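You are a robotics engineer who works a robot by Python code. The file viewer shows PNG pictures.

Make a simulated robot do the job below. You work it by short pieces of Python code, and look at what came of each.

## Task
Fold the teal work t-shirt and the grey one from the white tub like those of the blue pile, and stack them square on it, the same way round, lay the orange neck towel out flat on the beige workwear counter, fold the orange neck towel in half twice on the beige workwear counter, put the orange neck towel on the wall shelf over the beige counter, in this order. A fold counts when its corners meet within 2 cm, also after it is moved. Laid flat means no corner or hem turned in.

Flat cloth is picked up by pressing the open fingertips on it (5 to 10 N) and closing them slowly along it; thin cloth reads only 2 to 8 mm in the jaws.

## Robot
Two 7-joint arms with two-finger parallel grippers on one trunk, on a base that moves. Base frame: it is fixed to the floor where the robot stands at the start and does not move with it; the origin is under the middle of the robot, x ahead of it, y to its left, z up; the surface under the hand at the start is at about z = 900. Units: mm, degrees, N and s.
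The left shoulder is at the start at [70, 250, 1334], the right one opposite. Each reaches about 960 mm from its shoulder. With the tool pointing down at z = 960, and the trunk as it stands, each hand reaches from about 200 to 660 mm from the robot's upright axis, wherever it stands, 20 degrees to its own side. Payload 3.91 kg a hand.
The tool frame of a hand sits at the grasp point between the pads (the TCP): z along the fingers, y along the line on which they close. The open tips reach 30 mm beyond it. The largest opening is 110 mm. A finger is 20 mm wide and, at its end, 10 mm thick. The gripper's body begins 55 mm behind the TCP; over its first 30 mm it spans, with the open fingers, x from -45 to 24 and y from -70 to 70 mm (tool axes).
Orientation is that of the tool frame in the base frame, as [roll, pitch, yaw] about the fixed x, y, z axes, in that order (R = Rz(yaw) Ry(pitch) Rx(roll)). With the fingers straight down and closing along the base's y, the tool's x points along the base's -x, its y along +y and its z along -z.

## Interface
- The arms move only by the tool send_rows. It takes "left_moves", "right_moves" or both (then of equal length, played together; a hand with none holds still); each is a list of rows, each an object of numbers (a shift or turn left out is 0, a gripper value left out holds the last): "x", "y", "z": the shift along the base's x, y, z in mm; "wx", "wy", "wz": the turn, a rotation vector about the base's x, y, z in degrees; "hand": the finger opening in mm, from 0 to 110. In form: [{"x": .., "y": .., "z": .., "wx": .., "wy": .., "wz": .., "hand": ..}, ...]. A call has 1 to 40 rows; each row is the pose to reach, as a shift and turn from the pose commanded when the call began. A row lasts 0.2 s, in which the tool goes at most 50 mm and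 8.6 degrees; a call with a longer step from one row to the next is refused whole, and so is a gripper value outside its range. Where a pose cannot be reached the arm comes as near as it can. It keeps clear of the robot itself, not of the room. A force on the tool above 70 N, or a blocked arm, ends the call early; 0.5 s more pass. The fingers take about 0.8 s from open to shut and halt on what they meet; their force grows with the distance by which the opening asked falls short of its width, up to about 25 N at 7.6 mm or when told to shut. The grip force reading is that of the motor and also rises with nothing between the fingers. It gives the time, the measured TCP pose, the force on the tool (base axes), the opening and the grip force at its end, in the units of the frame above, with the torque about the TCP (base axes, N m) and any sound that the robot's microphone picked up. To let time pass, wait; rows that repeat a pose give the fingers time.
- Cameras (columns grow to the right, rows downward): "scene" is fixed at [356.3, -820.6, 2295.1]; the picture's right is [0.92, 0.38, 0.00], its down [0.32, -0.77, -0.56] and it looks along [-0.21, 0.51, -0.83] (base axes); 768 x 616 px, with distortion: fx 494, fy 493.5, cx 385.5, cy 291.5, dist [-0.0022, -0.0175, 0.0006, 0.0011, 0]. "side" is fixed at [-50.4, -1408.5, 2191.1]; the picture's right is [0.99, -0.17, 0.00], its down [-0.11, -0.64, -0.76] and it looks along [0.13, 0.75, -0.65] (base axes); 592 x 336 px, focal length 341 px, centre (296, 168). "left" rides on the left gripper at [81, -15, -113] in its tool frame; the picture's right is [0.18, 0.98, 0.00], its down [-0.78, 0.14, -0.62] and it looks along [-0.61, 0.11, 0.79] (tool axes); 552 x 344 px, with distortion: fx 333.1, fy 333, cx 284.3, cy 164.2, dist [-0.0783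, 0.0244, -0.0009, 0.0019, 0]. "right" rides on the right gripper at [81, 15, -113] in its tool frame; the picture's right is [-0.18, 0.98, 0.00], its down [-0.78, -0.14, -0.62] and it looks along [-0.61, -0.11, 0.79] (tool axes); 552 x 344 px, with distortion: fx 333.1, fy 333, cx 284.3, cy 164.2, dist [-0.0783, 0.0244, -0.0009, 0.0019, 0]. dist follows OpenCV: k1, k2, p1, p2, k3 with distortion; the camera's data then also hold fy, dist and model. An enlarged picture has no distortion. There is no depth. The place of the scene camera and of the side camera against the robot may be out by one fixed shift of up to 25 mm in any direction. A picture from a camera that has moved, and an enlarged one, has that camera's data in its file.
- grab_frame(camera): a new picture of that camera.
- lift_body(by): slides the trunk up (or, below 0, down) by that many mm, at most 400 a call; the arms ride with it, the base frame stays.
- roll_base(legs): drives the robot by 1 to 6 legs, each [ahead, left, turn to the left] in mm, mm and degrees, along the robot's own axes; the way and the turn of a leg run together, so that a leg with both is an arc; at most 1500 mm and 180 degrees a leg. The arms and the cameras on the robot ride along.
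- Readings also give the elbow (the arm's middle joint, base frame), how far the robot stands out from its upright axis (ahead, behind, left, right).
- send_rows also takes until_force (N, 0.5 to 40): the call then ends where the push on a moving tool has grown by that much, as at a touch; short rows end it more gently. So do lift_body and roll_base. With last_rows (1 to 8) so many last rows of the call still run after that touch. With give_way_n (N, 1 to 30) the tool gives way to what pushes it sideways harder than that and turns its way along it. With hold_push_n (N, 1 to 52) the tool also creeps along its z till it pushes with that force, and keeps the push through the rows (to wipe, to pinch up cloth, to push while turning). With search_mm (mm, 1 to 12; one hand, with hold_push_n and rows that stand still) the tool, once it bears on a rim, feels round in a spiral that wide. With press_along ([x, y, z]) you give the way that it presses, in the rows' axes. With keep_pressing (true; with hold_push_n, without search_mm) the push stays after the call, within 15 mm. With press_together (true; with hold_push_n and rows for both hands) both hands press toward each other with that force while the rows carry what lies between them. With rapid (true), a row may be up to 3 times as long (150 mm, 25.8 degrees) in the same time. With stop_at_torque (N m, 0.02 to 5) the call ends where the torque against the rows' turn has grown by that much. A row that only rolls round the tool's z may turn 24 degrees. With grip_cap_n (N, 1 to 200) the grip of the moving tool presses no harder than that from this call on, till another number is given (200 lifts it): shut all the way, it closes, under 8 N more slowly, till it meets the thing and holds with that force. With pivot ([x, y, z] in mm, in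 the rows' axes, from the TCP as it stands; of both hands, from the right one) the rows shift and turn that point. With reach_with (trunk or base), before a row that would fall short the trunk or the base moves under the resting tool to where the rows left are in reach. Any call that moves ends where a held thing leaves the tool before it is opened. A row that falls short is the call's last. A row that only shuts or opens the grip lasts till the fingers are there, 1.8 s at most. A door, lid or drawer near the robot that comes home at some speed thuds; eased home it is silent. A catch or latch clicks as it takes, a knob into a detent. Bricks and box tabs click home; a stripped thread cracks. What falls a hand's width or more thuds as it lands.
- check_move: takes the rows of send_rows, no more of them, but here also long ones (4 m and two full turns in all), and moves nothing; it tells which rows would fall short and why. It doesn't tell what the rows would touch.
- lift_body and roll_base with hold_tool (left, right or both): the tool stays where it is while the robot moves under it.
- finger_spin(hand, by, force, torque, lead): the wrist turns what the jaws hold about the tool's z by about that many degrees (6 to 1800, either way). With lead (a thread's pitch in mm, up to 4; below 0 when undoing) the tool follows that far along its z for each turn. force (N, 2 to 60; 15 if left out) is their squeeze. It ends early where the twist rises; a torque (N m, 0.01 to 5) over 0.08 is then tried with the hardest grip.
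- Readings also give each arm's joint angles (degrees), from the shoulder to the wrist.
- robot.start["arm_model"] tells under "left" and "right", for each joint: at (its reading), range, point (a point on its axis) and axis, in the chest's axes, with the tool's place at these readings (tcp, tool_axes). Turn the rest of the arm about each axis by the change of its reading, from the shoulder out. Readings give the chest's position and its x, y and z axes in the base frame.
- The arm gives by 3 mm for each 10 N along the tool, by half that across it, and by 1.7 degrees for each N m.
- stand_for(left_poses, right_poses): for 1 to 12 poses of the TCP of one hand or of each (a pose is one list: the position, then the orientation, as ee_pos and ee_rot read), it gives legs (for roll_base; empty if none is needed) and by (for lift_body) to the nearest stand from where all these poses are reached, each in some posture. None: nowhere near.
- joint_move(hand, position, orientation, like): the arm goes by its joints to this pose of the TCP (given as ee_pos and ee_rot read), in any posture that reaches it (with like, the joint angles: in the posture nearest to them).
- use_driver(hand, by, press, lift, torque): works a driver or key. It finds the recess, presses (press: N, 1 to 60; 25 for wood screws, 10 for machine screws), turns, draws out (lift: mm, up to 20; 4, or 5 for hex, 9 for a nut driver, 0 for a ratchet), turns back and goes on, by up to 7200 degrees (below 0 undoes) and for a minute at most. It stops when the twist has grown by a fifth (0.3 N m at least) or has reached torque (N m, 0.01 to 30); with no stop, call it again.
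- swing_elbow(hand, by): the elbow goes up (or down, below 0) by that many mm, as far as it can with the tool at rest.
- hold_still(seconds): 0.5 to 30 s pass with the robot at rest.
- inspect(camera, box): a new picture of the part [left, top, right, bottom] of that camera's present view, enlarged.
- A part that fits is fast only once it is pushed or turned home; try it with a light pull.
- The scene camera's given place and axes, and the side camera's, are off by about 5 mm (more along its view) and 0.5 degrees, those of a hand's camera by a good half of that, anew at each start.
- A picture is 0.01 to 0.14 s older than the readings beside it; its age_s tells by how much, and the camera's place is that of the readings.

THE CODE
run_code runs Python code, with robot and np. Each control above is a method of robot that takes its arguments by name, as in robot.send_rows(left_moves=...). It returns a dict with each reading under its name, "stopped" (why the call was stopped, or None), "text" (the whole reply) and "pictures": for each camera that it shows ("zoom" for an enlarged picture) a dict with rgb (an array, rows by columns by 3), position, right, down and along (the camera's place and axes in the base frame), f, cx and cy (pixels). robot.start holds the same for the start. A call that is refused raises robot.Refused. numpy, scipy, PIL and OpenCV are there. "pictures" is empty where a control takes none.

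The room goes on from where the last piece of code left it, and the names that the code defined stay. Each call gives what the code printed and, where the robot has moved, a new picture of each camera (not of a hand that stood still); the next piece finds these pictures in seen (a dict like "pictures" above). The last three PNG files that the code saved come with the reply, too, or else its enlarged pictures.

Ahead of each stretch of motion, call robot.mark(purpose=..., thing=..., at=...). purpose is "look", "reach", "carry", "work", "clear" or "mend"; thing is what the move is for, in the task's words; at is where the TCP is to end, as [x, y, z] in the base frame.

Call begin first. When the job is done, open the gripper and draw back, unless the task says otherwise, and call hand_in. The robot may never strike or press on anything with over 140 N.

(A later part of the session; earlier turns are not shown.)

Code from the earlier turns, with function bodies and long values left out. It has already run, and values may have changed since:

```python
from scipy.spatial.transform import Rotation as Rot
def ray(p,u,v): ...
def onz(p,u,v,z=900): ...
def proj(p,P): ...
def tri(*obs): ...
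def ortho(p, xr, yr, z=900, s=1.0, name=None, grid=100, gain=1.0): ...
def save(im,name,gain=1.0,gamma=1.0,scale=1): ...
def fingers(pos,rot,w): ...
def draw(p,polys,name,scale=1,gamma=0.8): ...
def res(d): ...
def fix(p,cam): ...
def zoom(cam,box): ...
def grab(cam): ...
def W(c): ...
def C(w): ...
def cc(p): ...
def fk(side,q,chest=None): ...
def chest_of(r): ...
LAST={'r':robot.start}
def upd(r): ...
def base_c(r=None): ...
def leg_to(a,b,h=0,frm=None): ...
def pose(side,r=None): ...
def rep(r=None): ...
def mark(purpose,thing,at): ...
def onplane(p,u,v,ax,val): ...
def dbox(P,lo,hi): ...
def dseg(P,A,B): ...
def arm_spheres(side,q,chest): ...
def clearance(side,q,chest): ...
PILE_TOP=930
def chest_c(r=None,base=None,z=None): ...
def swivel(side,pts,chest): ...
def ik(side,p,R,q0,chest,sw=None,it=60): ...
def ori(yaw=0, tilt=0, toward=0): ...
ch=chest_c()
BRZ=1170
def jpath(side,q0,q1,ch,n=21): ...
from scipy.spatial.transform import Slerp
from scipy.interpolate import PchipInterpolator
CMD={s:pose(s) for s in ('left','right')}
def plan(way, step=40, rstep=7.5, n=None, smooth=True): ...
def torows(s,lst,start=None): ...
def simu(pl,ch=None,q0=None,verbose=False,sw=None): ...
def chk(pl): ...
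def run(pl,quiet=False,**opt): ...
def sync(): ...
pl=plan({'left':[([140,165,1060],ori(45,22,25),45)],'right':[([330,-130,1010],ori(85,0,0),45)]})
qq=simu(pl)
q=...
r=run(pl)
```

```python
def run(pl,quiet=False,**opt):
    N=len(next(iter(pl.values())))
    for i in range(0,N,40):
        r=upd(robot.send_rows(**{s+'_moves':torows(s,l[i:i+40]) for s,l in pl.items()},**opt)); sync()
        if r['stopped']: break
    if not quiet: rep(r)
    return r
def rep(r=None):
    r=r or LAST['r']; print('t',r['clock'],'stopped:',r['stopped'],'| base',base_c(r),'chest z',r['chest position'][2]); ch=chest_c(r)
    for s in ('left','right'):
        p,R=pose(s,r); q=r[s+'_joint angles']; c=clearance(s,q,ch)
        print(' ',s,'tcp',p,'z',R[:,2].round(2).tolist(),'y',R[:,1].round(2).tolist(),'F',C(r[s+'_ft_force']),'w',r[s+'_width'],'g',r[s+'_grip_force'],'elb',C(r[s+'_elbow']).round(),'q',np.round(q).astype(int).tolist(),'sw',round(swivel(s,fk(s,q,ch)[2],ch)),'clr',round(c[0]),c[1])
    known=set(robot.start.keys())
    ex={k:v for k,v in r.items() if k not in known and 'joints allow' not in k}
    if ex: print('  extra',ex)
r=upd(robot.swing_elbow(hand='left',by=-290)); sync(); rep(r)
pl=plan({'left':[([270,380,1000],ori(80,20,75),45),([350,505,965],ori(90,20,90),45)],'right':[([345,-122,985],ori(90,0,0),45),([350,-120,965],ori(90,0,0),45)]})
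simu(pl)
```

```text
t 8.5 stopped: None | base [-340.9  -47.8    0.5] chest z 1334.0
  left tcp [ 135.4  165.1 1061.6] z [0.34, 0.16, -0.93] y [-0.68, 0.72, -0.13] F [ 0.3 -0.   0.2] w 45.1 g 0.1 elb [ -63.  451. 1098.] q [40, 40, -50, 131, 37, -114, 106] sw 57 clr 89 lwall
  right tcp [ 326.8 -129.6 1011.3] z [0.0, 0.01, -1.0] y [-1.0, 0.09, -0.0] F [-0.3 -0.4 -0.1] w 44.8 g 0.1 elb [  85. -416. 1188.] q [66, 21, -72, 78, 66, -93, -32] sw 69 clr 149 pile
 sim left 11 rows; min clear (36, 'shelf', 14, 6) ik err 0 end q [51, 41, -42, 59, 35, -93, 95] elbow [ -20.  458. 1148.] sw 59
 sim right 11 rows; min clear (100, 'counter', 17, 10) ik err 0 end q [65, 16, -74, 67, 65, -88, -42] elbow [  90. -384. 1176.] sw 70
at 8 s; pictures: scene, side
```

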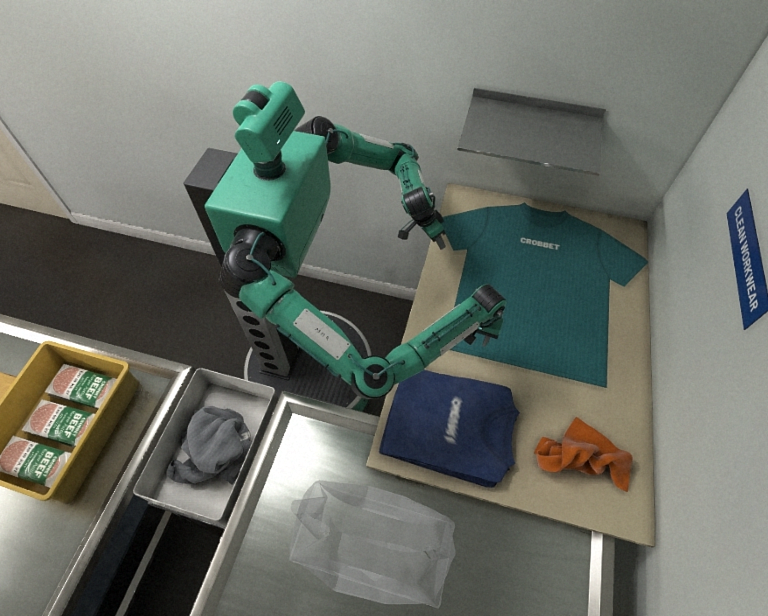

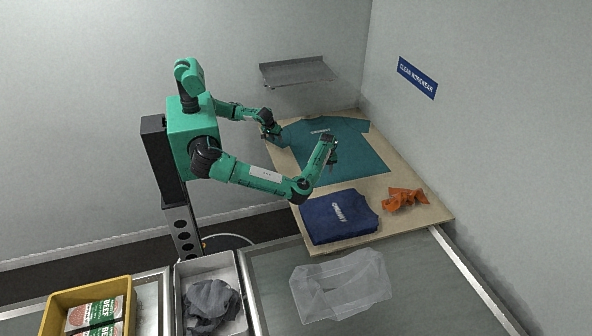

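```python
pl=plan({'left':[([255,350,978],ori(80,20,75),45),([350,505,955],ori(90,20,90),45)],'right':[([345,-122,975],ori(90,0,0),45),([350,-120,955],ori(90,0,0),45)]})
simu(pl); r=run(pl)
def tips(side,r=None):
    r=r or LAST['r']; p,R=pose(side,r); return p+30*R[:,2]
hl=grab('left'); hr=grab('right')
ortho(cc(hl),(230,470),(420,610),903,3,'a.png',gain=1.8,grid=20)
ortho(cc(hr),(220,460),(-200,-20),903,3,'b.png',gain=1.8,grid=20)
print(tips('left'),tips('right'))
```

```text
sim left 11 rows; min clear (45, 'strut', 11, 10) ik err 0 end q [51, 40, -42, 58, 35, -92, 95] elbow [ -20.  455. 1145.] sw 59
 sim right 11 rows; min clear (90, 'counter', 17, 10) ik err 0 end q [65, 16, -74, 66, 65, -87, -42] elbow [  89. -382. 1172.] sw 70
t 11.8 stopped: None | base [-340.9  -47.8    0.5] chest z 1333.8
  left tcp [349.4 505.2 954.8] z [0.0, 0.34, -0.94] y [-1.0, -0.0, -0.0] F [0.2 0.2 0.4] w 45.1 g 0.0 elb [ -25.  467. 1158.] q [52, 43, -47, 60, 40, -90, 97] sw 64 clr 36 strut
  right tcp [ 350.1 -120.6  956. ] z [-0.01, -0.0, -1.0] y [-1.0, -0.0, 0.01] F [-0.2 -0.4  0.1] w 44.8 g 0.0 elb [  87. -386. 1172.] q [65, 16, -74, 67, 65, -88, -42] sw 70 clr 93 counter
[349.5 515.4 926.6] [ 349.8 -120.6  926. ]
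at 12 s; pictures: scene, right, left, side, a.png, b.png
```

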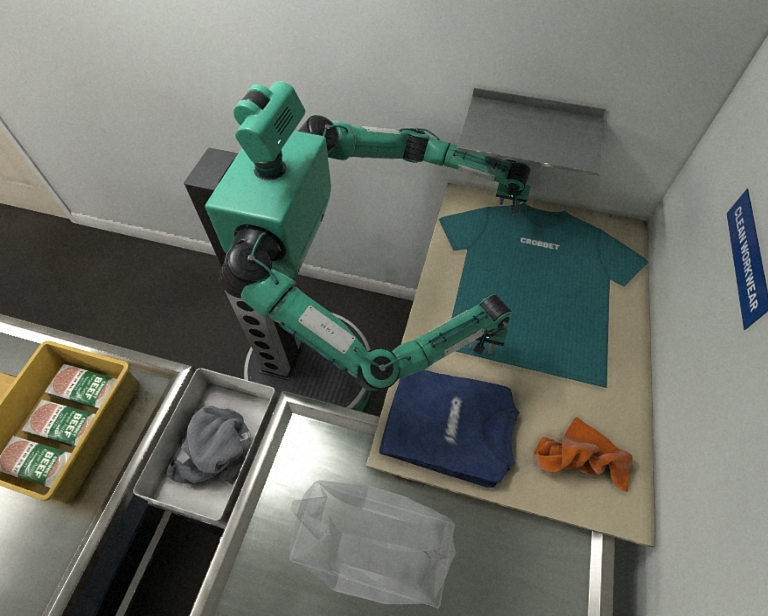

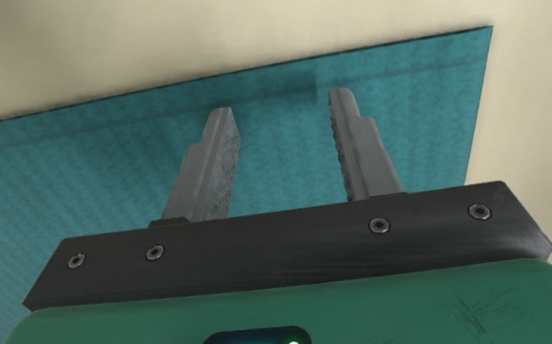

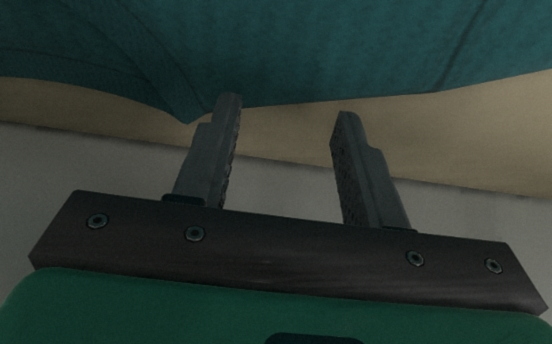

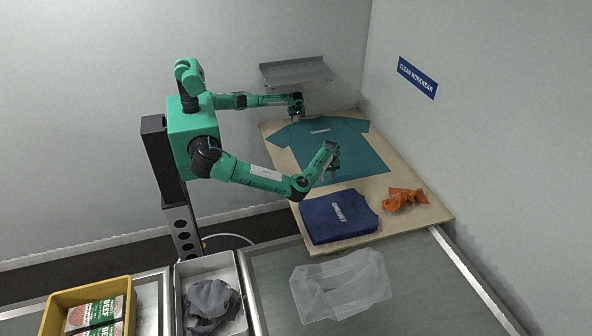

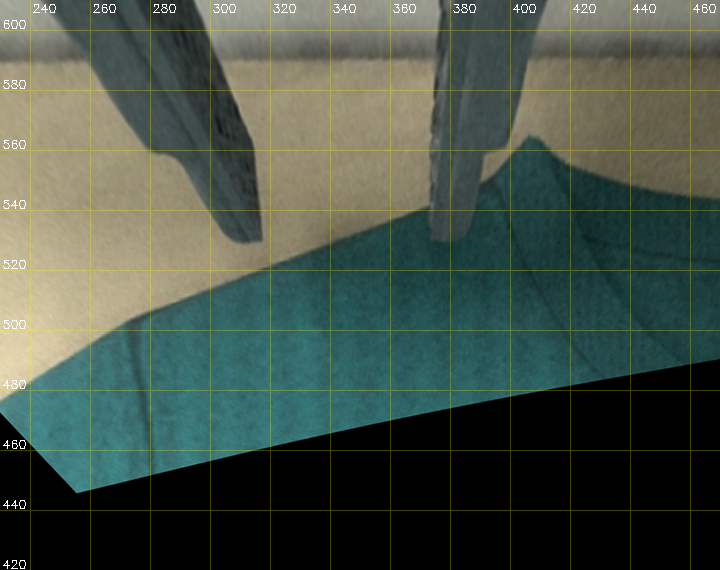

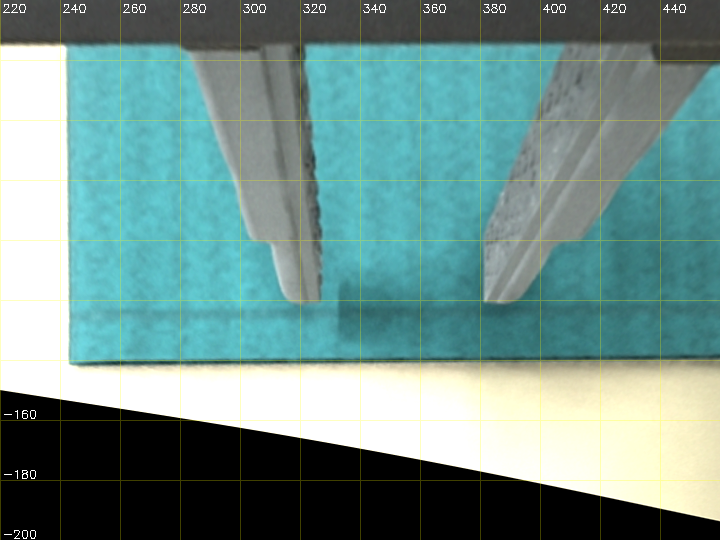

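```python
pl=plan({'left':[([345,505,938],None,45),([345,505,920],None,45)],'right':[([349.5,-121,938],None,45),([349.5,-121,920],None,45)]},step=6,smooth=False)
r=run(pl,until_force=3)
print(r['text'][-600:])
```

```text
t 13.5 stopped: stopped in row 6 (right hand): the force on the tool changed by as much as was asked; the commanded pose now lies on the row's line, as far along as the tool got | base [-340.8  -47.8    0.5] chest z 1333.7
  left tcp [345.6 504.6 935.1] z [0.0, 0.34, -0.94] y [-1.0, -0.0, -0.0] F [0.1 0.4 0.8] w 45.1 g 0.1 elb [ -28.  464. 1150.] q [51, 42, -47, 59, 39, -89, 98] sw 64 clr 50 strut
  right tcp [ 350.6 -120.8  935.4] z [-0.01, -0.0, -1.0] y [-1.0, -0.0, 0.01] F [0.3 0.5 2. ] w 44.8 g 0.2 elb [  85. -381. 1163.] q [63, 16, -74, 65, 64, -86, -43] sw 70 clr 73 counter
  extra {'stopped in row 6 (right hand)': "the force on the tool changed by as much as was asked; the commanded pose now lies on the row's line, as far along as the tool got"}
86.1, -42.8]
right_elbow: [131.1, -367.9, 1163.0]
left joints allow a turn about the tool's z of: [280.0, -120.0]
right joints allow a turn about the tool's z of: [250.0, -130.0]
trunk travel left (down, up): [-769.0, 171.0]
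robot x, y, heading: [-332.3, -89.6, 7.6]
stands out: [740.0, 290.0, 590.0, 420.0]
chest position: [-325.8, -85.0, 1333.7]
chest axes: [[0.9914, 0.1311, -0.0045], [-0.1311, 0.9914, -0.0013], [0.0043, 0.0018, 1.0]]
stopped in row 6 (right hand): the force on the tool changed by as much as was asked; the commanded pose now lies on the row's line, as far along as the tool got
at 14 s; pictures: scene, right, left, side
```

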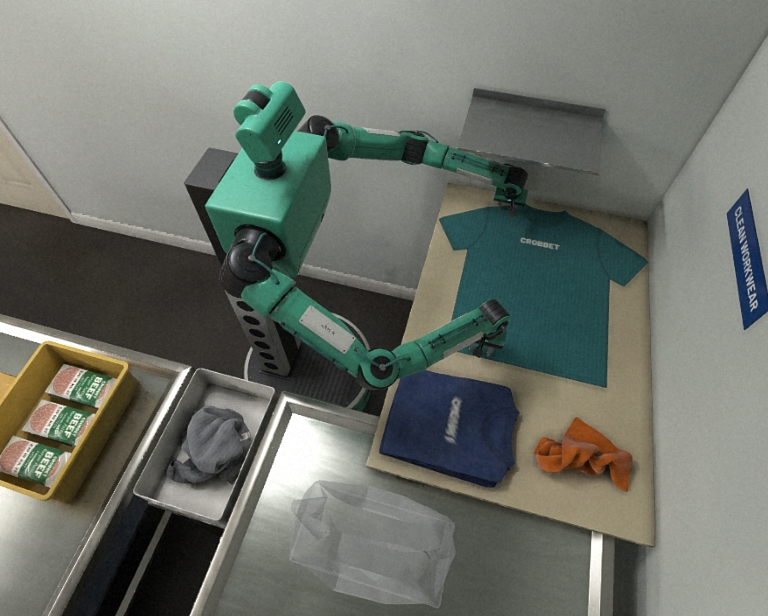

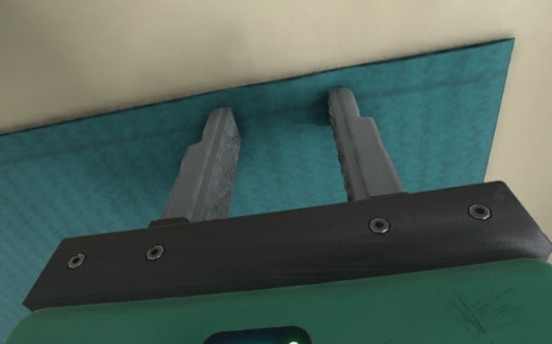

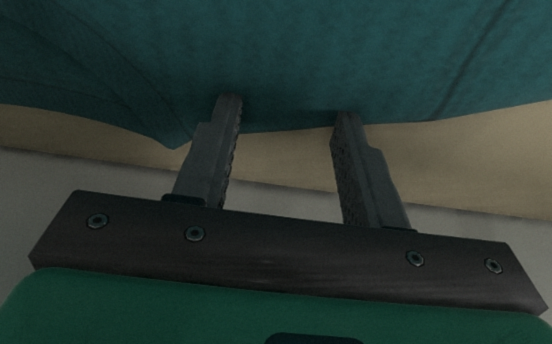

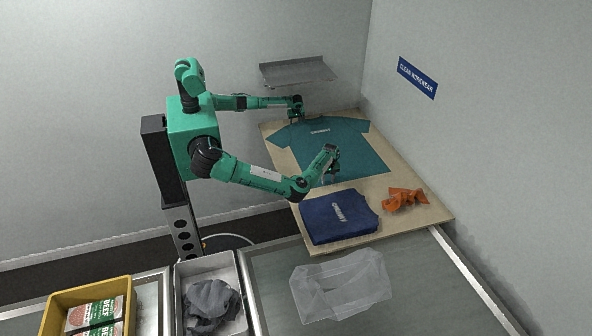

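```python
def pinch(sides,w0,force=7,stepw=5,wait=4,along=[0,0,-1]):
    ws=[w0]*wait+[max(0,w) for w in np.arange(w0-stepw,-stepw+0.1,-stepw)]+[0]
    rows=[{'hand':float(w)} for w in ws]
    r=upd(robot.send_rows(**{s+'_moves':rows for s in sides},hold_push_n=force,press_along=along)); sync(); rep(r); return r
r=pinch(['left','right'],45)
a_=zoom('left',[150,30,430,205]); b_=zoom('right',[150,30,430,205]); save(a_,'a.png',1.5,0.7); save(b_,'b.png',1.1,0.8)
```

```text
t 22.5 stopped: None | base [-340.9  -47.8    0.5] chest z 1333.7
  left tcp [345.6 504.6 933.9] z [0.01, 0.34, -0.94] y [-1.0, 0.0, -0.0] F [-0.9 -0.6  6.8] w 4.4 g 5.3 elb [ -27.  463. 1149.] q [50, 42, -47, 59, 39, -88, 97] sw 64 clr 51 strut
  right tcp [ 349.3 -120.2  934.6] z [-0.0, -0.01, -1.0] y [-1.0, -0.0, 0.0] F [1.5 0.3 7.9] w 4.4 g 25.1 elb [  84. -379. 1162.] q [63, 15, -74, 65, 63, -86, -43] sw 69 clr 72 counter
  extra {'left_mean force': [-0.51, -0.43, 6.75], 'right_mean force': [0.47, 0.21, 6.75]}
at 23 s; pictures: scene, right, left, side, a.png, b.png
```

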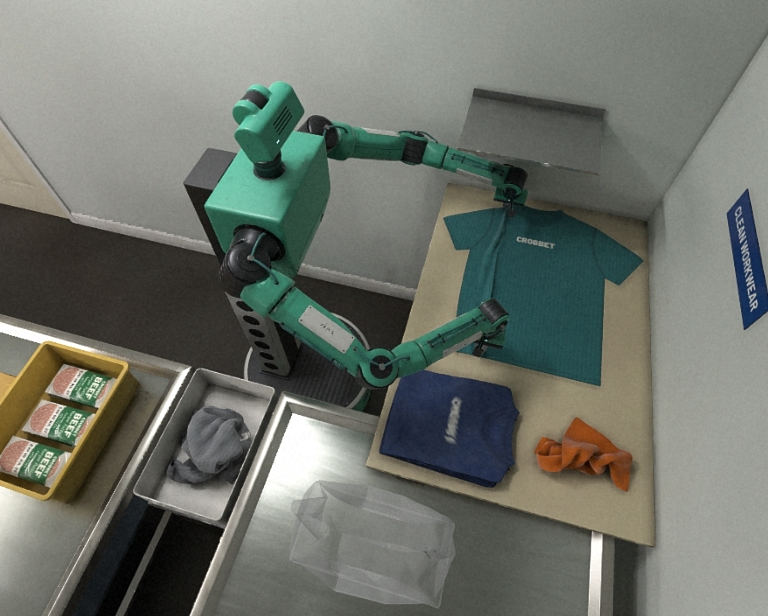

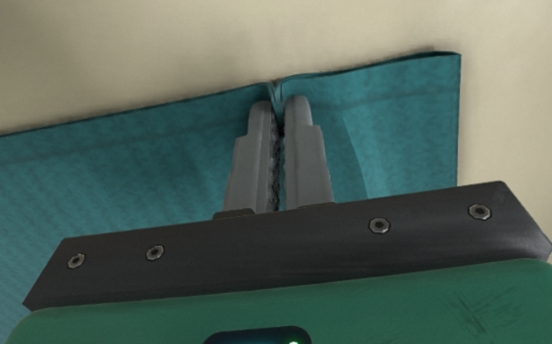

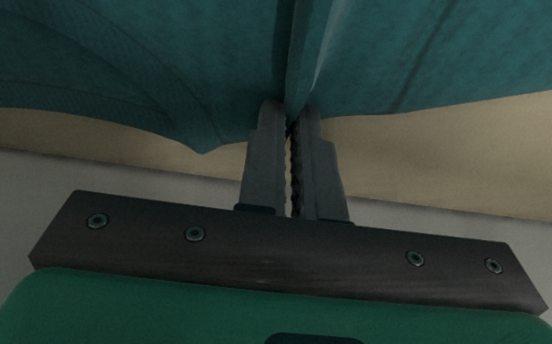

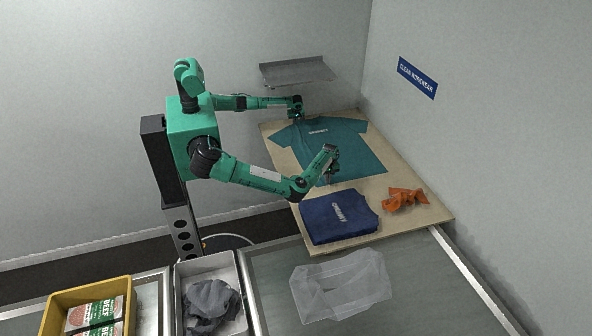

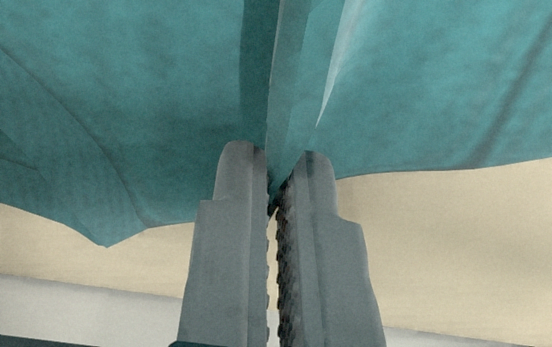

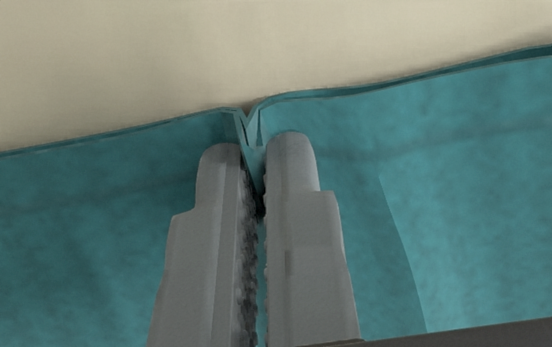

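```python
def lean(R,ang,toward):
    ax=np.array([np.sin(np.radians(toward)),-np.cos(np.radians(toward)),0]); return Rot.from_rotvec(ax*np.radians(ang)).as_matrix()@R
RL0=ori(90,20,90); RR0=ori(90,0,0)
DB=CMD['left'][0][1]-CMD['right'][0][1]; print(DB)
def both(a,bR,z,tl,h=None,db=0): return (([a,bR+DB+db,z],lean(RL0,tl,0),h),([a,bR,z],lean(RR0,tl,0),h))
def two(*w): return {'left':[x[0] for x in w],'right':[x[1] for x in w]}
pl=plan(two(both(335,-125,975,3,0),both(220,-165,1005,15,0),both(110,-185,1020,25,0)),step=22)
simu(pl)
mark('work','teal work t-shirt',[110,440,1020])
r=run(pl)
```

```text
624.8482281821546
 sim left 13 rows; min clear (-59, 'lwall', 7, 12) ik err 0 end q [13, 82, -36, 127, 37, -75, 145] elbow [-244.  601. 1274.] sw 95
 sim right 13 rows; min clear (93, 'counter', 17, 0) ik err 0 end q [54, 43, -79, 133, 37, -94, -7] elbow [ -15. -551. 1160.] sw 73
t 24.3 stopped: stopped in row 7 (left hand): the arm was blocked; the commanded pose is now the measured one | base [-338.7  -41.6    0.6] chest z 1333.3
  left tcp [272.8 470.6 991.4] z [0.17, 0.34, -0.93] y [-0.98, 0.0, -0.18] F [ 0.5 -0.2  0.4] w 4.4 g 4.8 elb [-112.  528. 1159.] q [39, 55, -42, 90, 42, -91, 113] sw 69 clr 14 lwall
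  right tcp [ 272.2 -148.1  993.2] z [0.18, 0.0, -0.98] y [-0.98, 0.0, -0.18] F [ 0.5 -0.4 -0.1] w 4.4 g 25.2 elb [  50. -469. 1164.] q [61, 29, -73, 96, 56, -89, -27] sw 70 clr 118 pile
  extra {'the left forearm leant on something, up to 56 N': '', 'hardest press of base, trunk or arm so far': '40 N', 'stops so far': 1, 'stopped in row 7 (left hand)': 'the arm was blocked; the commanded pose is now the measured one'}
at 25 s; hardest press of base, trunk or arm so far: 40 N; pictures: scene, right, left, side
```

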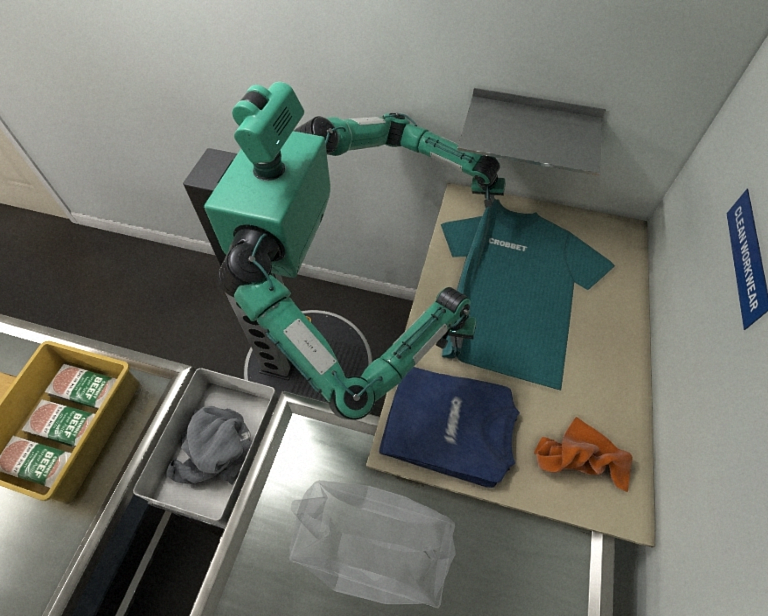

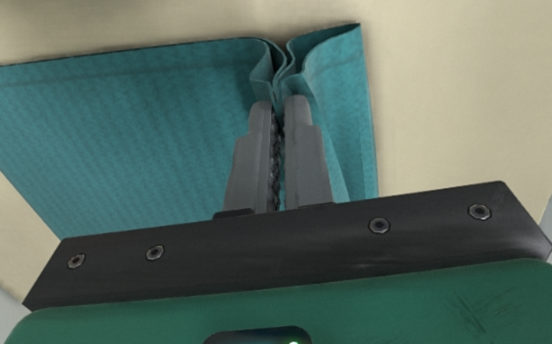

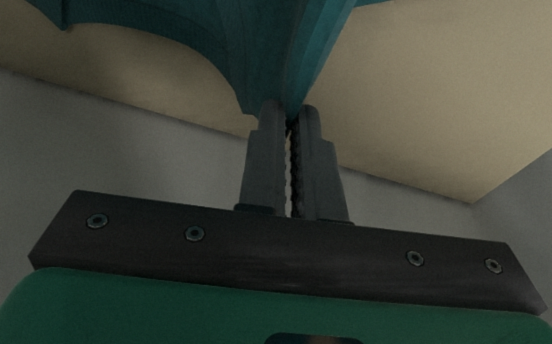

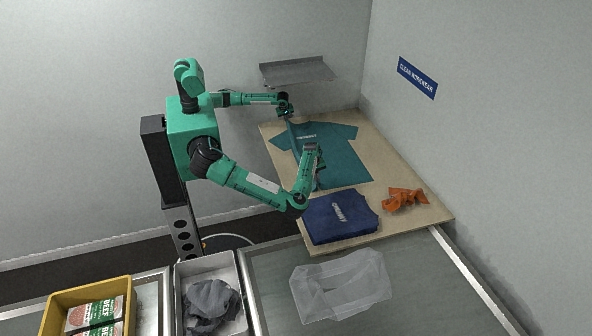

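```python
def clearance(side,q,chest,full=False):
    S,tcp,R,pts=arm_spheres(side,q,chest); P=S[:,:3]; rad=S[:,3].copy(); rad[7]=62
    D={'lwall':592-P[:,1],'fwall':868-P[:,0],'shelf':dbox(P,(142,330,1266),(570,620,1300)),
       'counter':dbox(P,(104,-552,870),(900,620,902)),'pile':dbox(P,(128,-520,890),(498,-222,PILE_TOP)),'steel':dbox(P,(-2500,-1500,500),(900,-403,885)),
       'strut':np.minimum(dseg(P,(173,595,BRZ),(173,400,1275)),dseg(P,(535,595,BRZ),(535,400,1275)))-14}
    out={k:(v-rad) for k,v in D.items()}
    if full: return {k:(round(v.min()),int(v.argmin())) for k,v in out.items()}
    k=min(out,key=lambda k:out[k].min()); return float(out[k].min()),k,int(out[k].argmin())
def simu(pl,ch=None,q0=None,verbose=False,sw=None):
    ch=ch or chest_c(); outq={}; mc=1e9; ME=0
    for s,lst in pl.items():
        q=np.array((q0 or {}).get(s,LAST['r'][s+'_joint angles']),float); worst=(1e9,); me=0
        for i,(p,R,h) in enumerate(lst):
            q,e1,e2=ik(s,p,R,q,ch,None if sw is None else sw.get(s)); c=clearance(s,q,ch); me=max(me,e1+3*e2)
            if c[0]<worst[0]: worst=(round(c[0]),c[1],c[2],i)
            if verbose: pts=fk(s,q,ch)[2]; print(i,p.round(),q.round(),pts[3].round(),round(swivel(s,pts,ch)),round(c[0]),c[1],round(e1))
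        pts=fk(s,q,ch)[2]; print(' sim',s,len(lst),'rows; min clear',worst,'ik err',round(me),'end q',q.round().astype(int).tolist(),'elbow',pts[3].round(),'sw',round(swivel(s,pts,ch))); outq[s]=q
        mc=min(mc,worst[0]); ME=max(ME,me)
    outq['clear']=mc; outq['err']=ME
    return outq
class Unsafe(Exception): pass
def go(pl,margin=30,maxerr=6,**opt):
    o=simu(pl)
    if o['clear']<margin or o['err']>maxerr: raise Unsafe('not run: clearance %s, ik error %s'%(o['clear'],o['err']))
    r=run(pl,**opt)
    if r['stopped'] and 'until_force' not in opt: raise Unsafe('stopped: '+r['stopped'])
    return r
def sim_base(b1,z=None,n=12,q=None):
    b0=base_c(); worst={}
    for s in ('left','right'):
        qq=(q or {}).get(s,LAST['r'][s+'_joint angles'])
        worst[s]=min((clearance(s,qq,chest_c(base=b0+(np.array(b1)-b0)*t,z=z))+(round(t,2),) for t in np.linspace(0,1,n)),key=lambda c:c[0])
    print(' sim base',{s:(round(w[0]),)+w[1:] for s,w in worst.items()}); return min(w[0] for w in worst.values())
ch=chest_c(); q=LAST['r']['left_joint angles']; print(clearance('left',q,ch,True))
p,R=pose('left')
for sw in (60,50,40,30,20,10):
    q,e1,e2=ik('left',p,R,q,ch,sw); print(sw,q.round(),round(e1),fk('left',q,ch)[2][3].round(),clearance('left',q,ch))
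```

```text
{'lwall': (2, 7), 'fwall': (537, 18), 'shelf': (41, 14), 'counter': (119, 17), 'pile': (560, 19), 'steel': (698, 0), 'strut': (28, 12)}
60 [ 34.  50. -30.  89.  35. -95. 107.] 0 [-113.  506. 1122.] (24.33948604766306, 'lwall', 7)
50 [ 29.  44. -20.  89.  27. -99. 101.] 0 [-113.  478. 1087.] (42.55762996696291, 'strut', 13)
40 [  27.   37.  -11.   89.   19. -102.   94.] 0 [-110.  445. 1057.] (43.51984654632156, 'shelf', 14)
30 [  26.   31.   -3.   89.   11. -104.   87.] 0 [-104.  409. 1032.] (43.53497194850411, 'shelf', 14)
20 [  26.   24.    4.   89.    2. -105.   79.] 0 [ -94.  369. 1014.] (43.545020570678616, 'shelf', 14)
10 [  27.   17.   11.   89.   -7. -104.   72.] 0 [ -81.  327. 1003.] (43.55253177814984, 'shelf', 14)
at 25 s; hardest press of base, trunk or arm so far: 40 N; pictures: none, as the robot has not moved
```

```python
mark('mend','teal work t-shirt',CMD['left'][0])
r=upd(robot.swing_elbow(hand='left',by=-130)); sync(); rep(r)
c_=sim_base([-640,-72,0])
if c_>30 and not r['stopped']:
    mark('work','teal work t-shirt',[-30,440,991])
    r=upd(robot.roll_base(legs=[leg_to(-640,-72,0)])); sync(); rep(r)
```

```text
t 26.8 stopped: None | base [-338.3  -41.7    0.5] chest z 1333.5
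  left tcp [274.7 470.3 991.3] z [0.17, 0.34, -0.92] y [-0.98, 0.01, -0.18] F [ 0.1 -0.5  0.4] w 4.4 g 5.3 elb [-104.  402. 1028.] q [26, 29, -1, 90, 9, -104, 85] sw 28 clr 42 shelf
  right tcp [ 272.7 -147.7  993.3] z [0.18, 0.0, -0.98] y [-0.98, 0.0, -0.18] F [-0.3 -0.3  0.3] w 4.4 g 24.5 elb [  50. -470. 1164.] q [61, 29, -73, 96, 56, -89, -27] sw 70 clr 119 pile
  extra {'the left forearm leant on something, up to 11 N': '', 'hardest press of base, trunk or arm so far': '40 N', 'stops so far': 1}
 sim base {'left': (23, 'strut', 14, np.float64(0.18)), 'right': (117, 'pile', 17, np.float64(0.36))}
at 27 s; hardest press of base, trunk or arm so far: 40 N; pictures: scene, side
```

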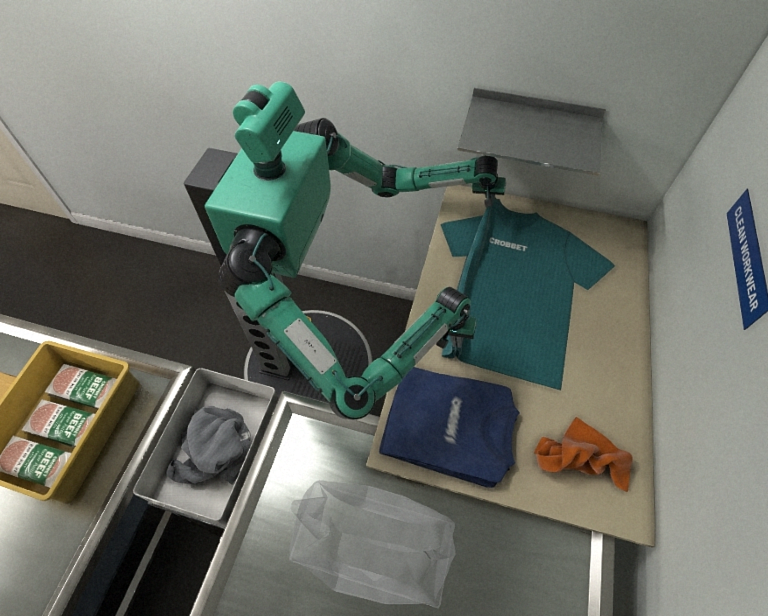

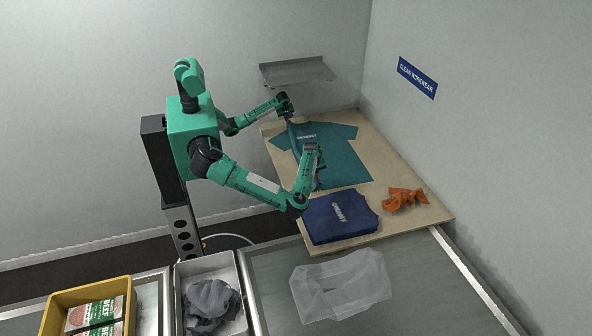

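```python
mark('work','teal work t-shirt',[-40,440,975])
pl=plan(two(both(255,-170,978,18,0)),step=20)
go(pl,margin=30,quiet=True)
c_=sim_base([-640,-60,0])
if c_>30:
    r=upd(robot.roll_base(legs=[leg_to(-640,-60,0)])); sync(); rep(r)
```

```text
sim left 2 rows; min clear (46, 'strut', 14, 0) ik err 0 end q [18, 28, 1, 98, 8, -98, 89] elbow [-142.  394. 1004.] sw 28
 sim right 2 rows; min clear (86, 'pile', 17, 1) ik err 0 end q [58, 34, -75, 103, 47, -84, -24] elbow [  28. -500. 1156.] sw 72
 sim base {'left': (44, 'strut', 14, np.float64(0.09)), 'right': (88, 'pile', 17, np.float64(0.18))}
t 31.7 stopped: None | base [-642.2  -63.    -0.2] chest z 1333.5
  left tcp [-41.6 431.2 978. ] z [0.29, 0.34, -0.89] y [-0.95, 0.01, -0.31] F [ 0.4 -0.6  0. ] w 4.4 g 4.8 elb [-442.  374. 1005.] q [18, 28, 2, 98, 8, -98, 90] sw 28 clr 127 lwall
  right tcp [ -49.5 -195.   977.5] z [0.31, -0.0, -0.95] y [-0.95, 0.01, -0.31] F [ 0.7  0.6 -0.4] w 4.4 g 25.1 elb [-282. -525. 1156.] q [58, 34, -75, 104, 47, -85, -24] sw 72 clr 177 counter
  extra {'hardest press of base, trunk or arm so far': '40 N', 'stops so far': 1}
at 32 s; hardest press of base, trunk or arm so far: 40 N; pictures: scene, right, left, side
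```

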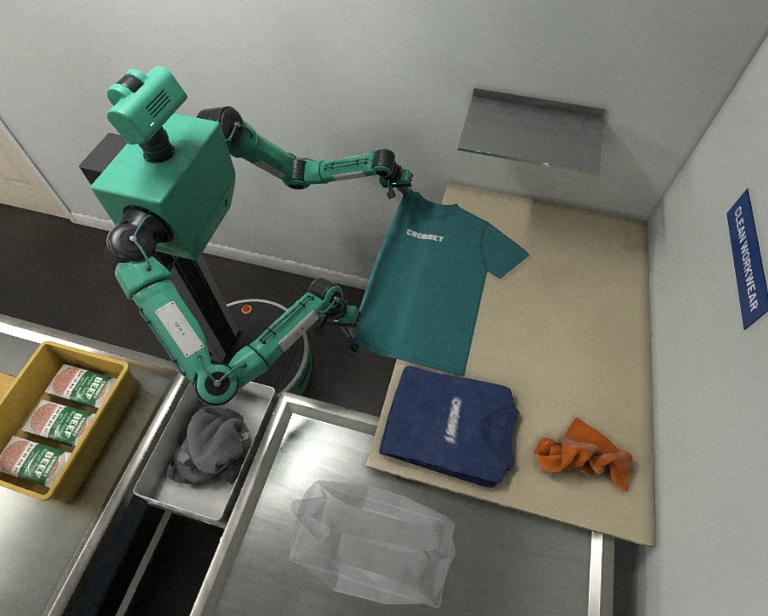

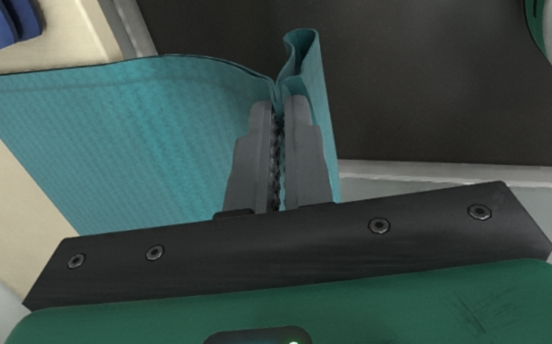

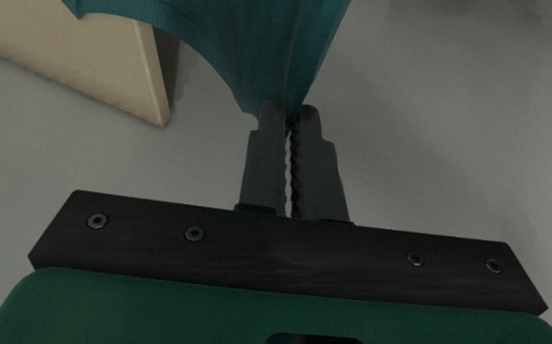

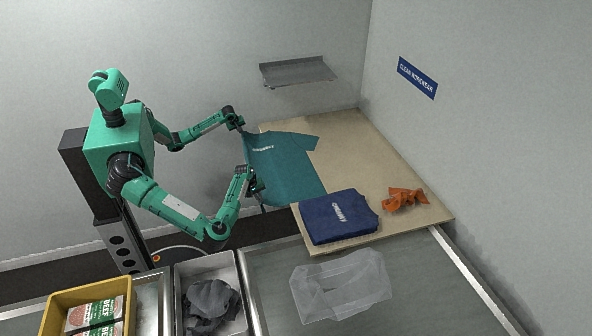

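```python
mark('work','teal work t-shirt',[-250,431,978])
if sim_base([-850,-63,0])>30:
    r=upd(robot.roll_base(legs=[leg_to(-850,-63,0)])); sync(); rep(r)
```

```text
sim base {'left': (125, 'lwall', 20, np.float64(1.0)), 'right': (179, 'counter', 18, np.float64(0.0))}
t 35.4 stopped: None | base [-850.5  -63.7    0.2] chest z 1333.2
  left tcp [-250.   432.   977.6] z [0.29, 0.34, -0.89] y [-0.95, 0.01, -0.31] F [ 0.  -0.7 -0.2] w 4.4 g 4.6 elb [-651.  375. 1005.] q [18, 28, 2, 98, 8, -98, 90] sw 28 clr 126 lwall
  right tcp [-258.  -194.3  977.4] z [0.31, -0.0, -0.95] y [-0.95, 0.01, -0.31] F [ 0.3  0.6 -0.5] w 4.4 g 25.0 elb [-490. -524. 1156.] q [58, 34, -75, 104, 47, -85, -24] sw 72 clr 209 steel
  extra {'hardest press of base, trunk or arm so far': '40 N', 'stops so far': 1}
at 36 s; hardest press of base, trunk or arm so far: 40 N; pictures: scene, right, left, side
```

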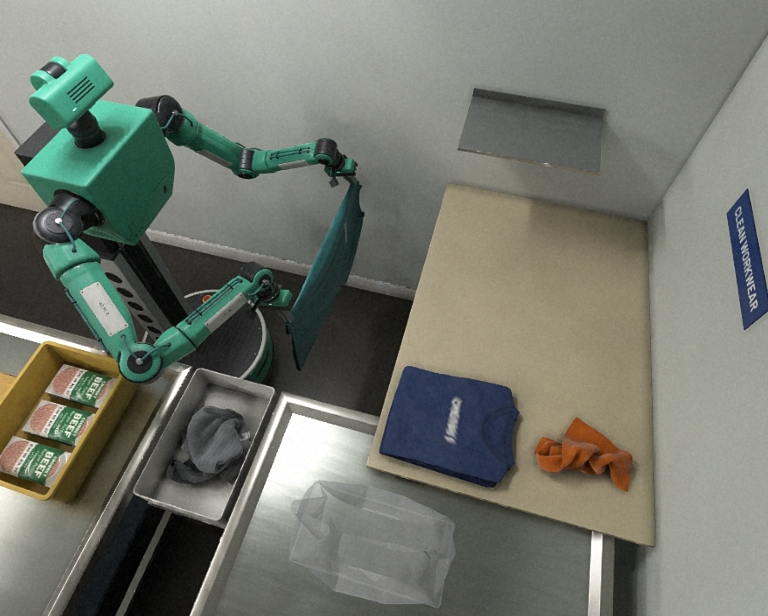

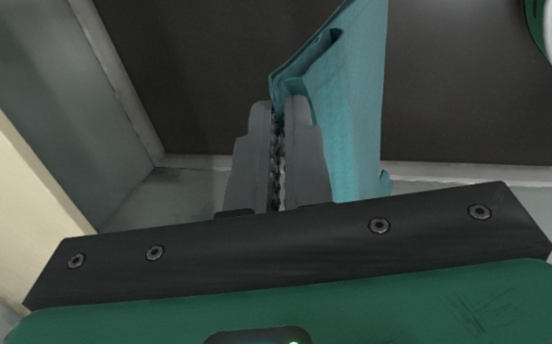

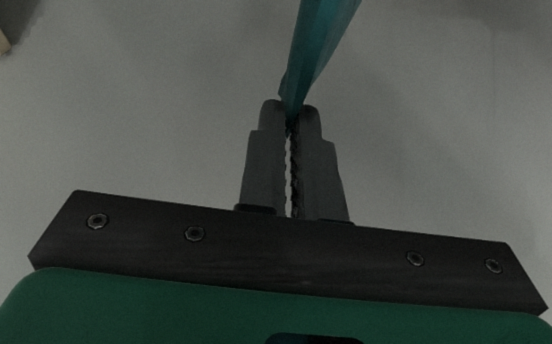

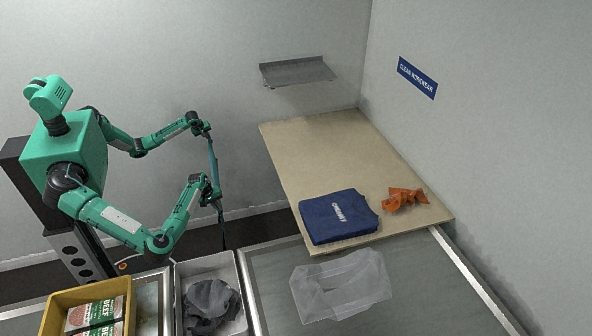

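```python
sim_base([-20,-45,0],n=30)
chx=chest_c(base=[-20,-45,0])
print(clearance('left',LAST['r']['left_joint angles'],chx,True))
sv=dict(CMD)
for s in CMD: CMD[s]=fk(s,LAST['r'][s+'_joint angles'],chx)[:2]
print(CMD['left'][0],CMD['right'][0])
pl=plan(two(both(615,-175,965,0),both(640,-175,945,-22)),step=20); simu(pl,chx)
CMD.update(sv)
```

```text
sim base {'left': (40, 'counter', 7, np.float64(0.93)), 'right': (82, 'pile', 17, np.float64(0.55))}
{'lwall': (107, 20), 'fwall': (245, 18), 'shelf': (44, 3), 'counter': (40, 7), 'pile': (523, 3), 'steel': (698, 0), 'strut': (48, 14)}
[573.3 451.7 980.5] [ 567.3 -174.2  980.2]
 sim left 6 rows; min clear (19, 'shelf', 3, 5) ik err 0 end q [48, 23, -17, 49, 4, -113, 77] elbow [ 338.  355. 1100.] sw 29
 sim right 6 rows; min clear (60, 'counter', 18, 5) ik err 0 end q [65, 15, -73, 53, 78, -101, -53] elbow [ 406. -378. 1172.] sw 70
at 36 s; hardest press of base, trunk or arm so far: 40 N; pictures: none, as the robot has not moved
```

```python
mark('work','teal work t-shirt',[330,450,972])
pl=plan(two(both(-235,-176,972,10,0)),step=20)
go(pl,quiet=True)
if sim_base([-300,-65,0],n=20)>30:
    r=upd(robot.roll_base(legs=[leg_to(-300,-65,0)])); sync(); rep(r)
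```

```text
sim left 2 rows; min clear (110, 'lwall', 20, 1) ik err 0 end q [24, 29, -2, 89, 9, -102, 86] elbow [-615.  380. 1022.] sw 28
 sim right 2 rows; min clear (209, 'steel', 7, 0) ik err 0 end q [60, 29, -74, 93, 55, -87, -29] elbow [-466. -489. 1158.] sw 71
 sim base {'left': (49, 'strut', 14, np.float64(0.79)), 'right': (86, 'pile', 17, np.float64(1.0))}
t 42.4 stopped: None | base [-292.1  -66.    -0.5] chest z 1333.5
  left tcp [324.7 442.9 971.1] z [0.16, 0.34, -0.93] y [-0.99, 0.0, -0.17] F [-0.3 -0.2 -0.2] w 4.4 g 4.8 elb [ -60.  374. 1022.] q [24, 29, -1, 90, 9, -102, 86] sw 28 clr 61 shelf
  right tcp [ 324.  -181.7  970.9] z [0.17, 0.0, -0.99] y [-0.99, 0.01, -0.17] F [-0.2  0.4 -0.4] w 4.4 g 24.6 elb [  88. -497. 1157.] q [60, 29, -74, 94, 55, -87, -29] sw 71 clr 83 pile
  extra {'hardest press of base, trunk or arm so far': '40 N', 'stops so far': 1}
at 43 s; hardest press of base, trunk or arm so far: 40 N; pictures: scene, right, left, side
```

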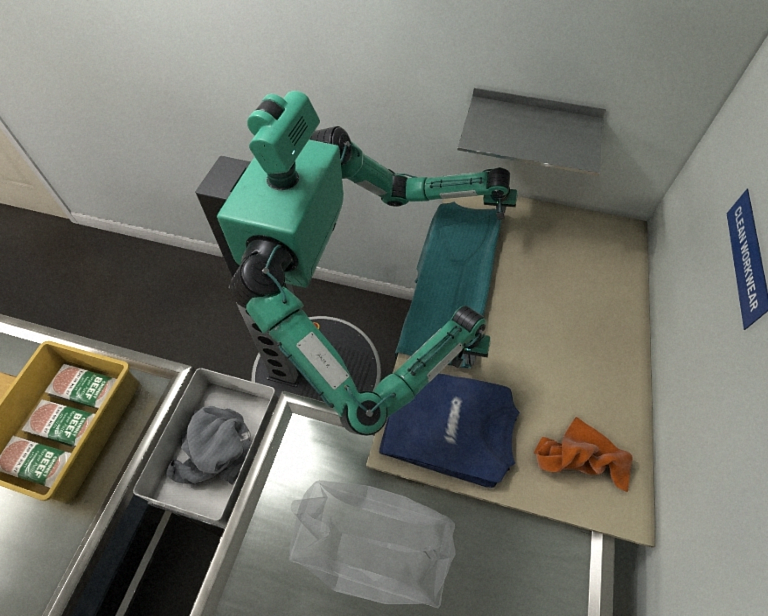

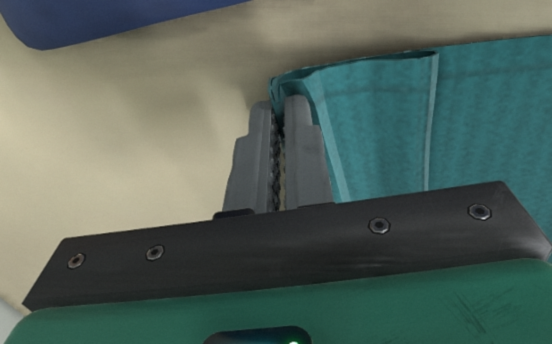

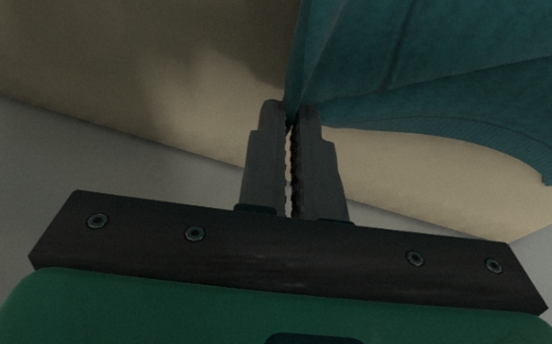

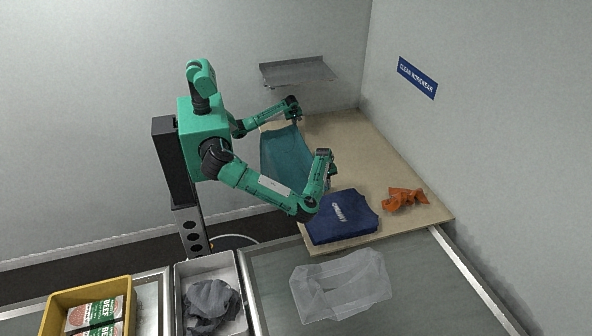

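```python
mark('work','teal work t-shirt',[625,445,942])
if sim_base([-40,-66,0],n=20)>30:
    r=upd(robot.roll_base(legs=[leg_to(-40,-66,0)])); sync(); rep(r)
    pl=plan(two(both(615,-180,955,-12,0),both(640,-180,941,-30,0)),step=15,rstep=6)
    simu(pl)
```

```text
sim base {'left': (48, 'strut', 14, np.float64(1.0)), 'right': (84, 'pile', 17, np.float64(0.0))}
t 46.1 stopped: None | base [-42.1 -68.4   0.3] chest z 1333.6
  left tcp [568.8 449.6 973.5] z [0.16, 0.34, -0.92] y [-0.98, -0.0, -0.18] F [ 0.   0.1 -0.4] w 4.4 g 4.5 elb [ 188.  377. 1022.] q [24, 29, -1, 90, 9, -102, 86] sw 28 clr 47 strut
  right tcp [ 574.3 -175.4  973.4] z [0.18, 0.0, -0.98] y [-0.98, -0.0, -0.18] F [ 0.2 -0.  -0.1] w 4.4 g 25.3 elb [ 345. -493. 1157.] q [60, 29, -74, 94, 55, -87, -29] sw 71 clr 90 pile
  extra {'hardest press of base, trunk or arm so far': '40 N', 'stops so far': 1}
 sim left 7 rows; min clear (27, 'shelf', 5, 6) ik err 0 end q [62, 18, -21, 20, 1, -105, 72] elbow [ 374.  304. 1171.] sw 28
 sim right 7 rows; min clear (46, 'counter', 18, 6) ik err 0 end q [68, 4, -73, 31, 79, -105, -64] elbow [ 403. -322. 1188.] sw 70
at 46 s; hardest press of base, trunk or arm so far: 40 N; pictures: scene, right, left, side
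```

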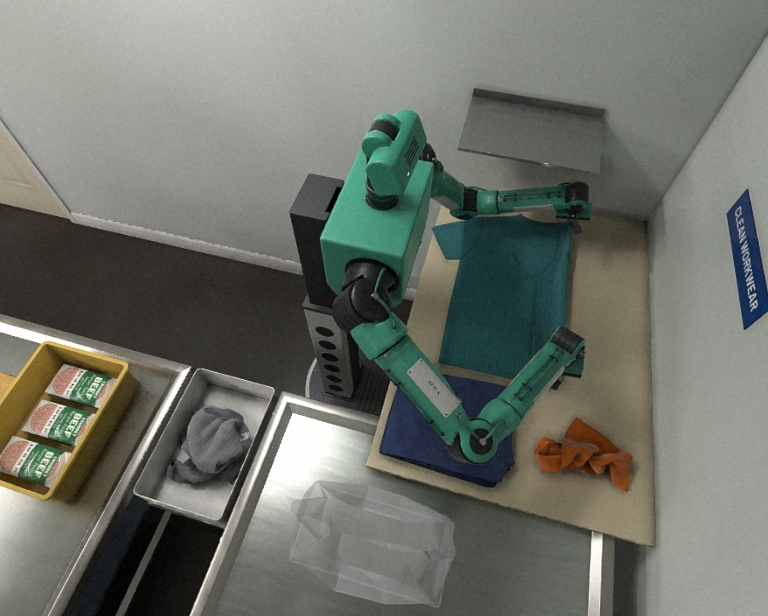

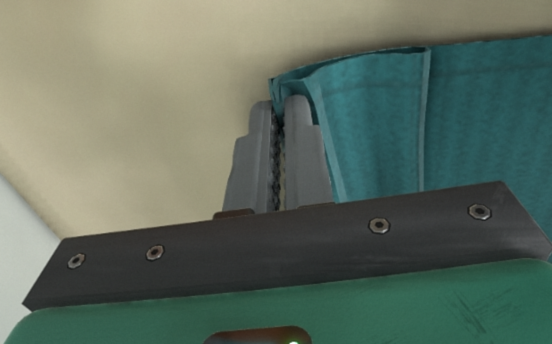

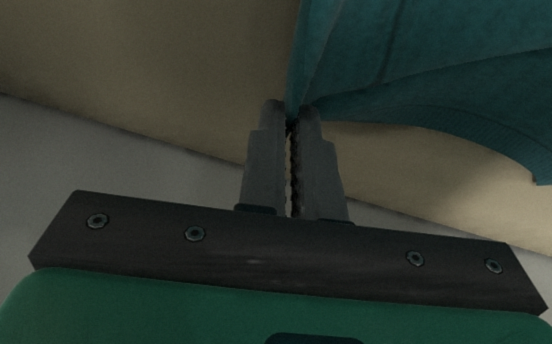

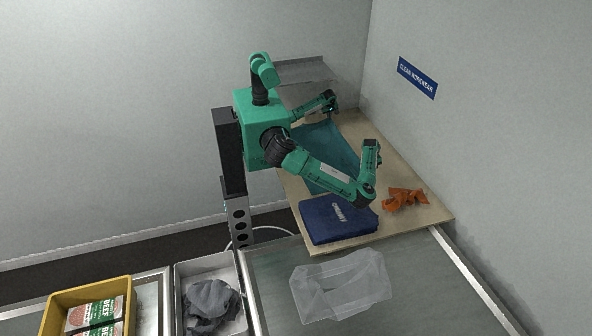

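```python
pl=plan(two(both(600,-178,958,-8,0),both(624,-178,942,-22,0)),step=15,rstep=6)
go(pl,margin=25,quiet=True)
mark('clear','teal work t-shirt',[640,447,985])
pl=plan(two(both(626,-178,944,-22,22),both(636,-178,953,-20,34),both(645,-178,975,-14,40),both(640,-178,990,-8,40)),step=10,rstep=5)
go(pl,margin=25)
def top(name='a.png',ar=(50,900),br=(-260,620),z=903,s=1.0,box=[385,170,680,420],gain=1.5,grid=50,cam='scene'):
    p=zoom(cam,box); ortho(cc(p),ar,br,z,s,name,gain=gain,grid=grid); return p
pz=top()
```

```text
sim left 6 rows; min clear (33, 'shelf', 3, 4) ik err 0 end q [50, 23, -17, 45, 4, -111, 76] elbow [ 323.  337. 1109.] sw 29
 sim right 6 rows; min clear (57, 'counter', 18, 5) ik err 0 end q [65, 12, -72, 51, 77, -101, -53] elbow [ 390. -381. 1171.] sw 69
 sim left 6 rows; min clear (32, 'shelf', 3, 5) ik err 0 end q [45, 25, -11, 61, 5, -110, 79] elbow [ 303.  353. 1091.] sw 27
 sim right 6 rows; min clear (64, 'counter', 18, 0) ik err 0 end q [66, 18, -71, 66, 71, -96, -45] elbow [ 389. -423. 1184.] sw 69
t 50.6 stopped: None | base [-41.9 -68.5   0.3] chest z 1333.8
  left tcp [638.6 446.7 990.7] z [-0.13, 0.35, -0.93] y [-0.99, 0.0, 0.14] F [0.2 0.6 0.2] w 40.3 g 0.1 elb [ 298.  353. 1090.] q [45, 26, -11, 63, 4, -110, 79] sw 27 clr 32 shelf
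  right tcp [ 639.8 -178.   990.6] z [-0.14, 0.0, -0.99] y [-0.99, -0.0, 0.14] F [ 0.4 -0.   0.2] w 40.3 g 0.1 elb [ 387. -427. 1187.] q [67, 19, -72, 67, 71, -96, -45] sw 70 clr 121 counter
  extra {'hardest press of base, trunk or arm so far': '40 N', 'stops so far': 1}
at 51 s; hardest press of base, trunk or arm so far: 40 N; pictures: scene, right, left, side, a.png
```

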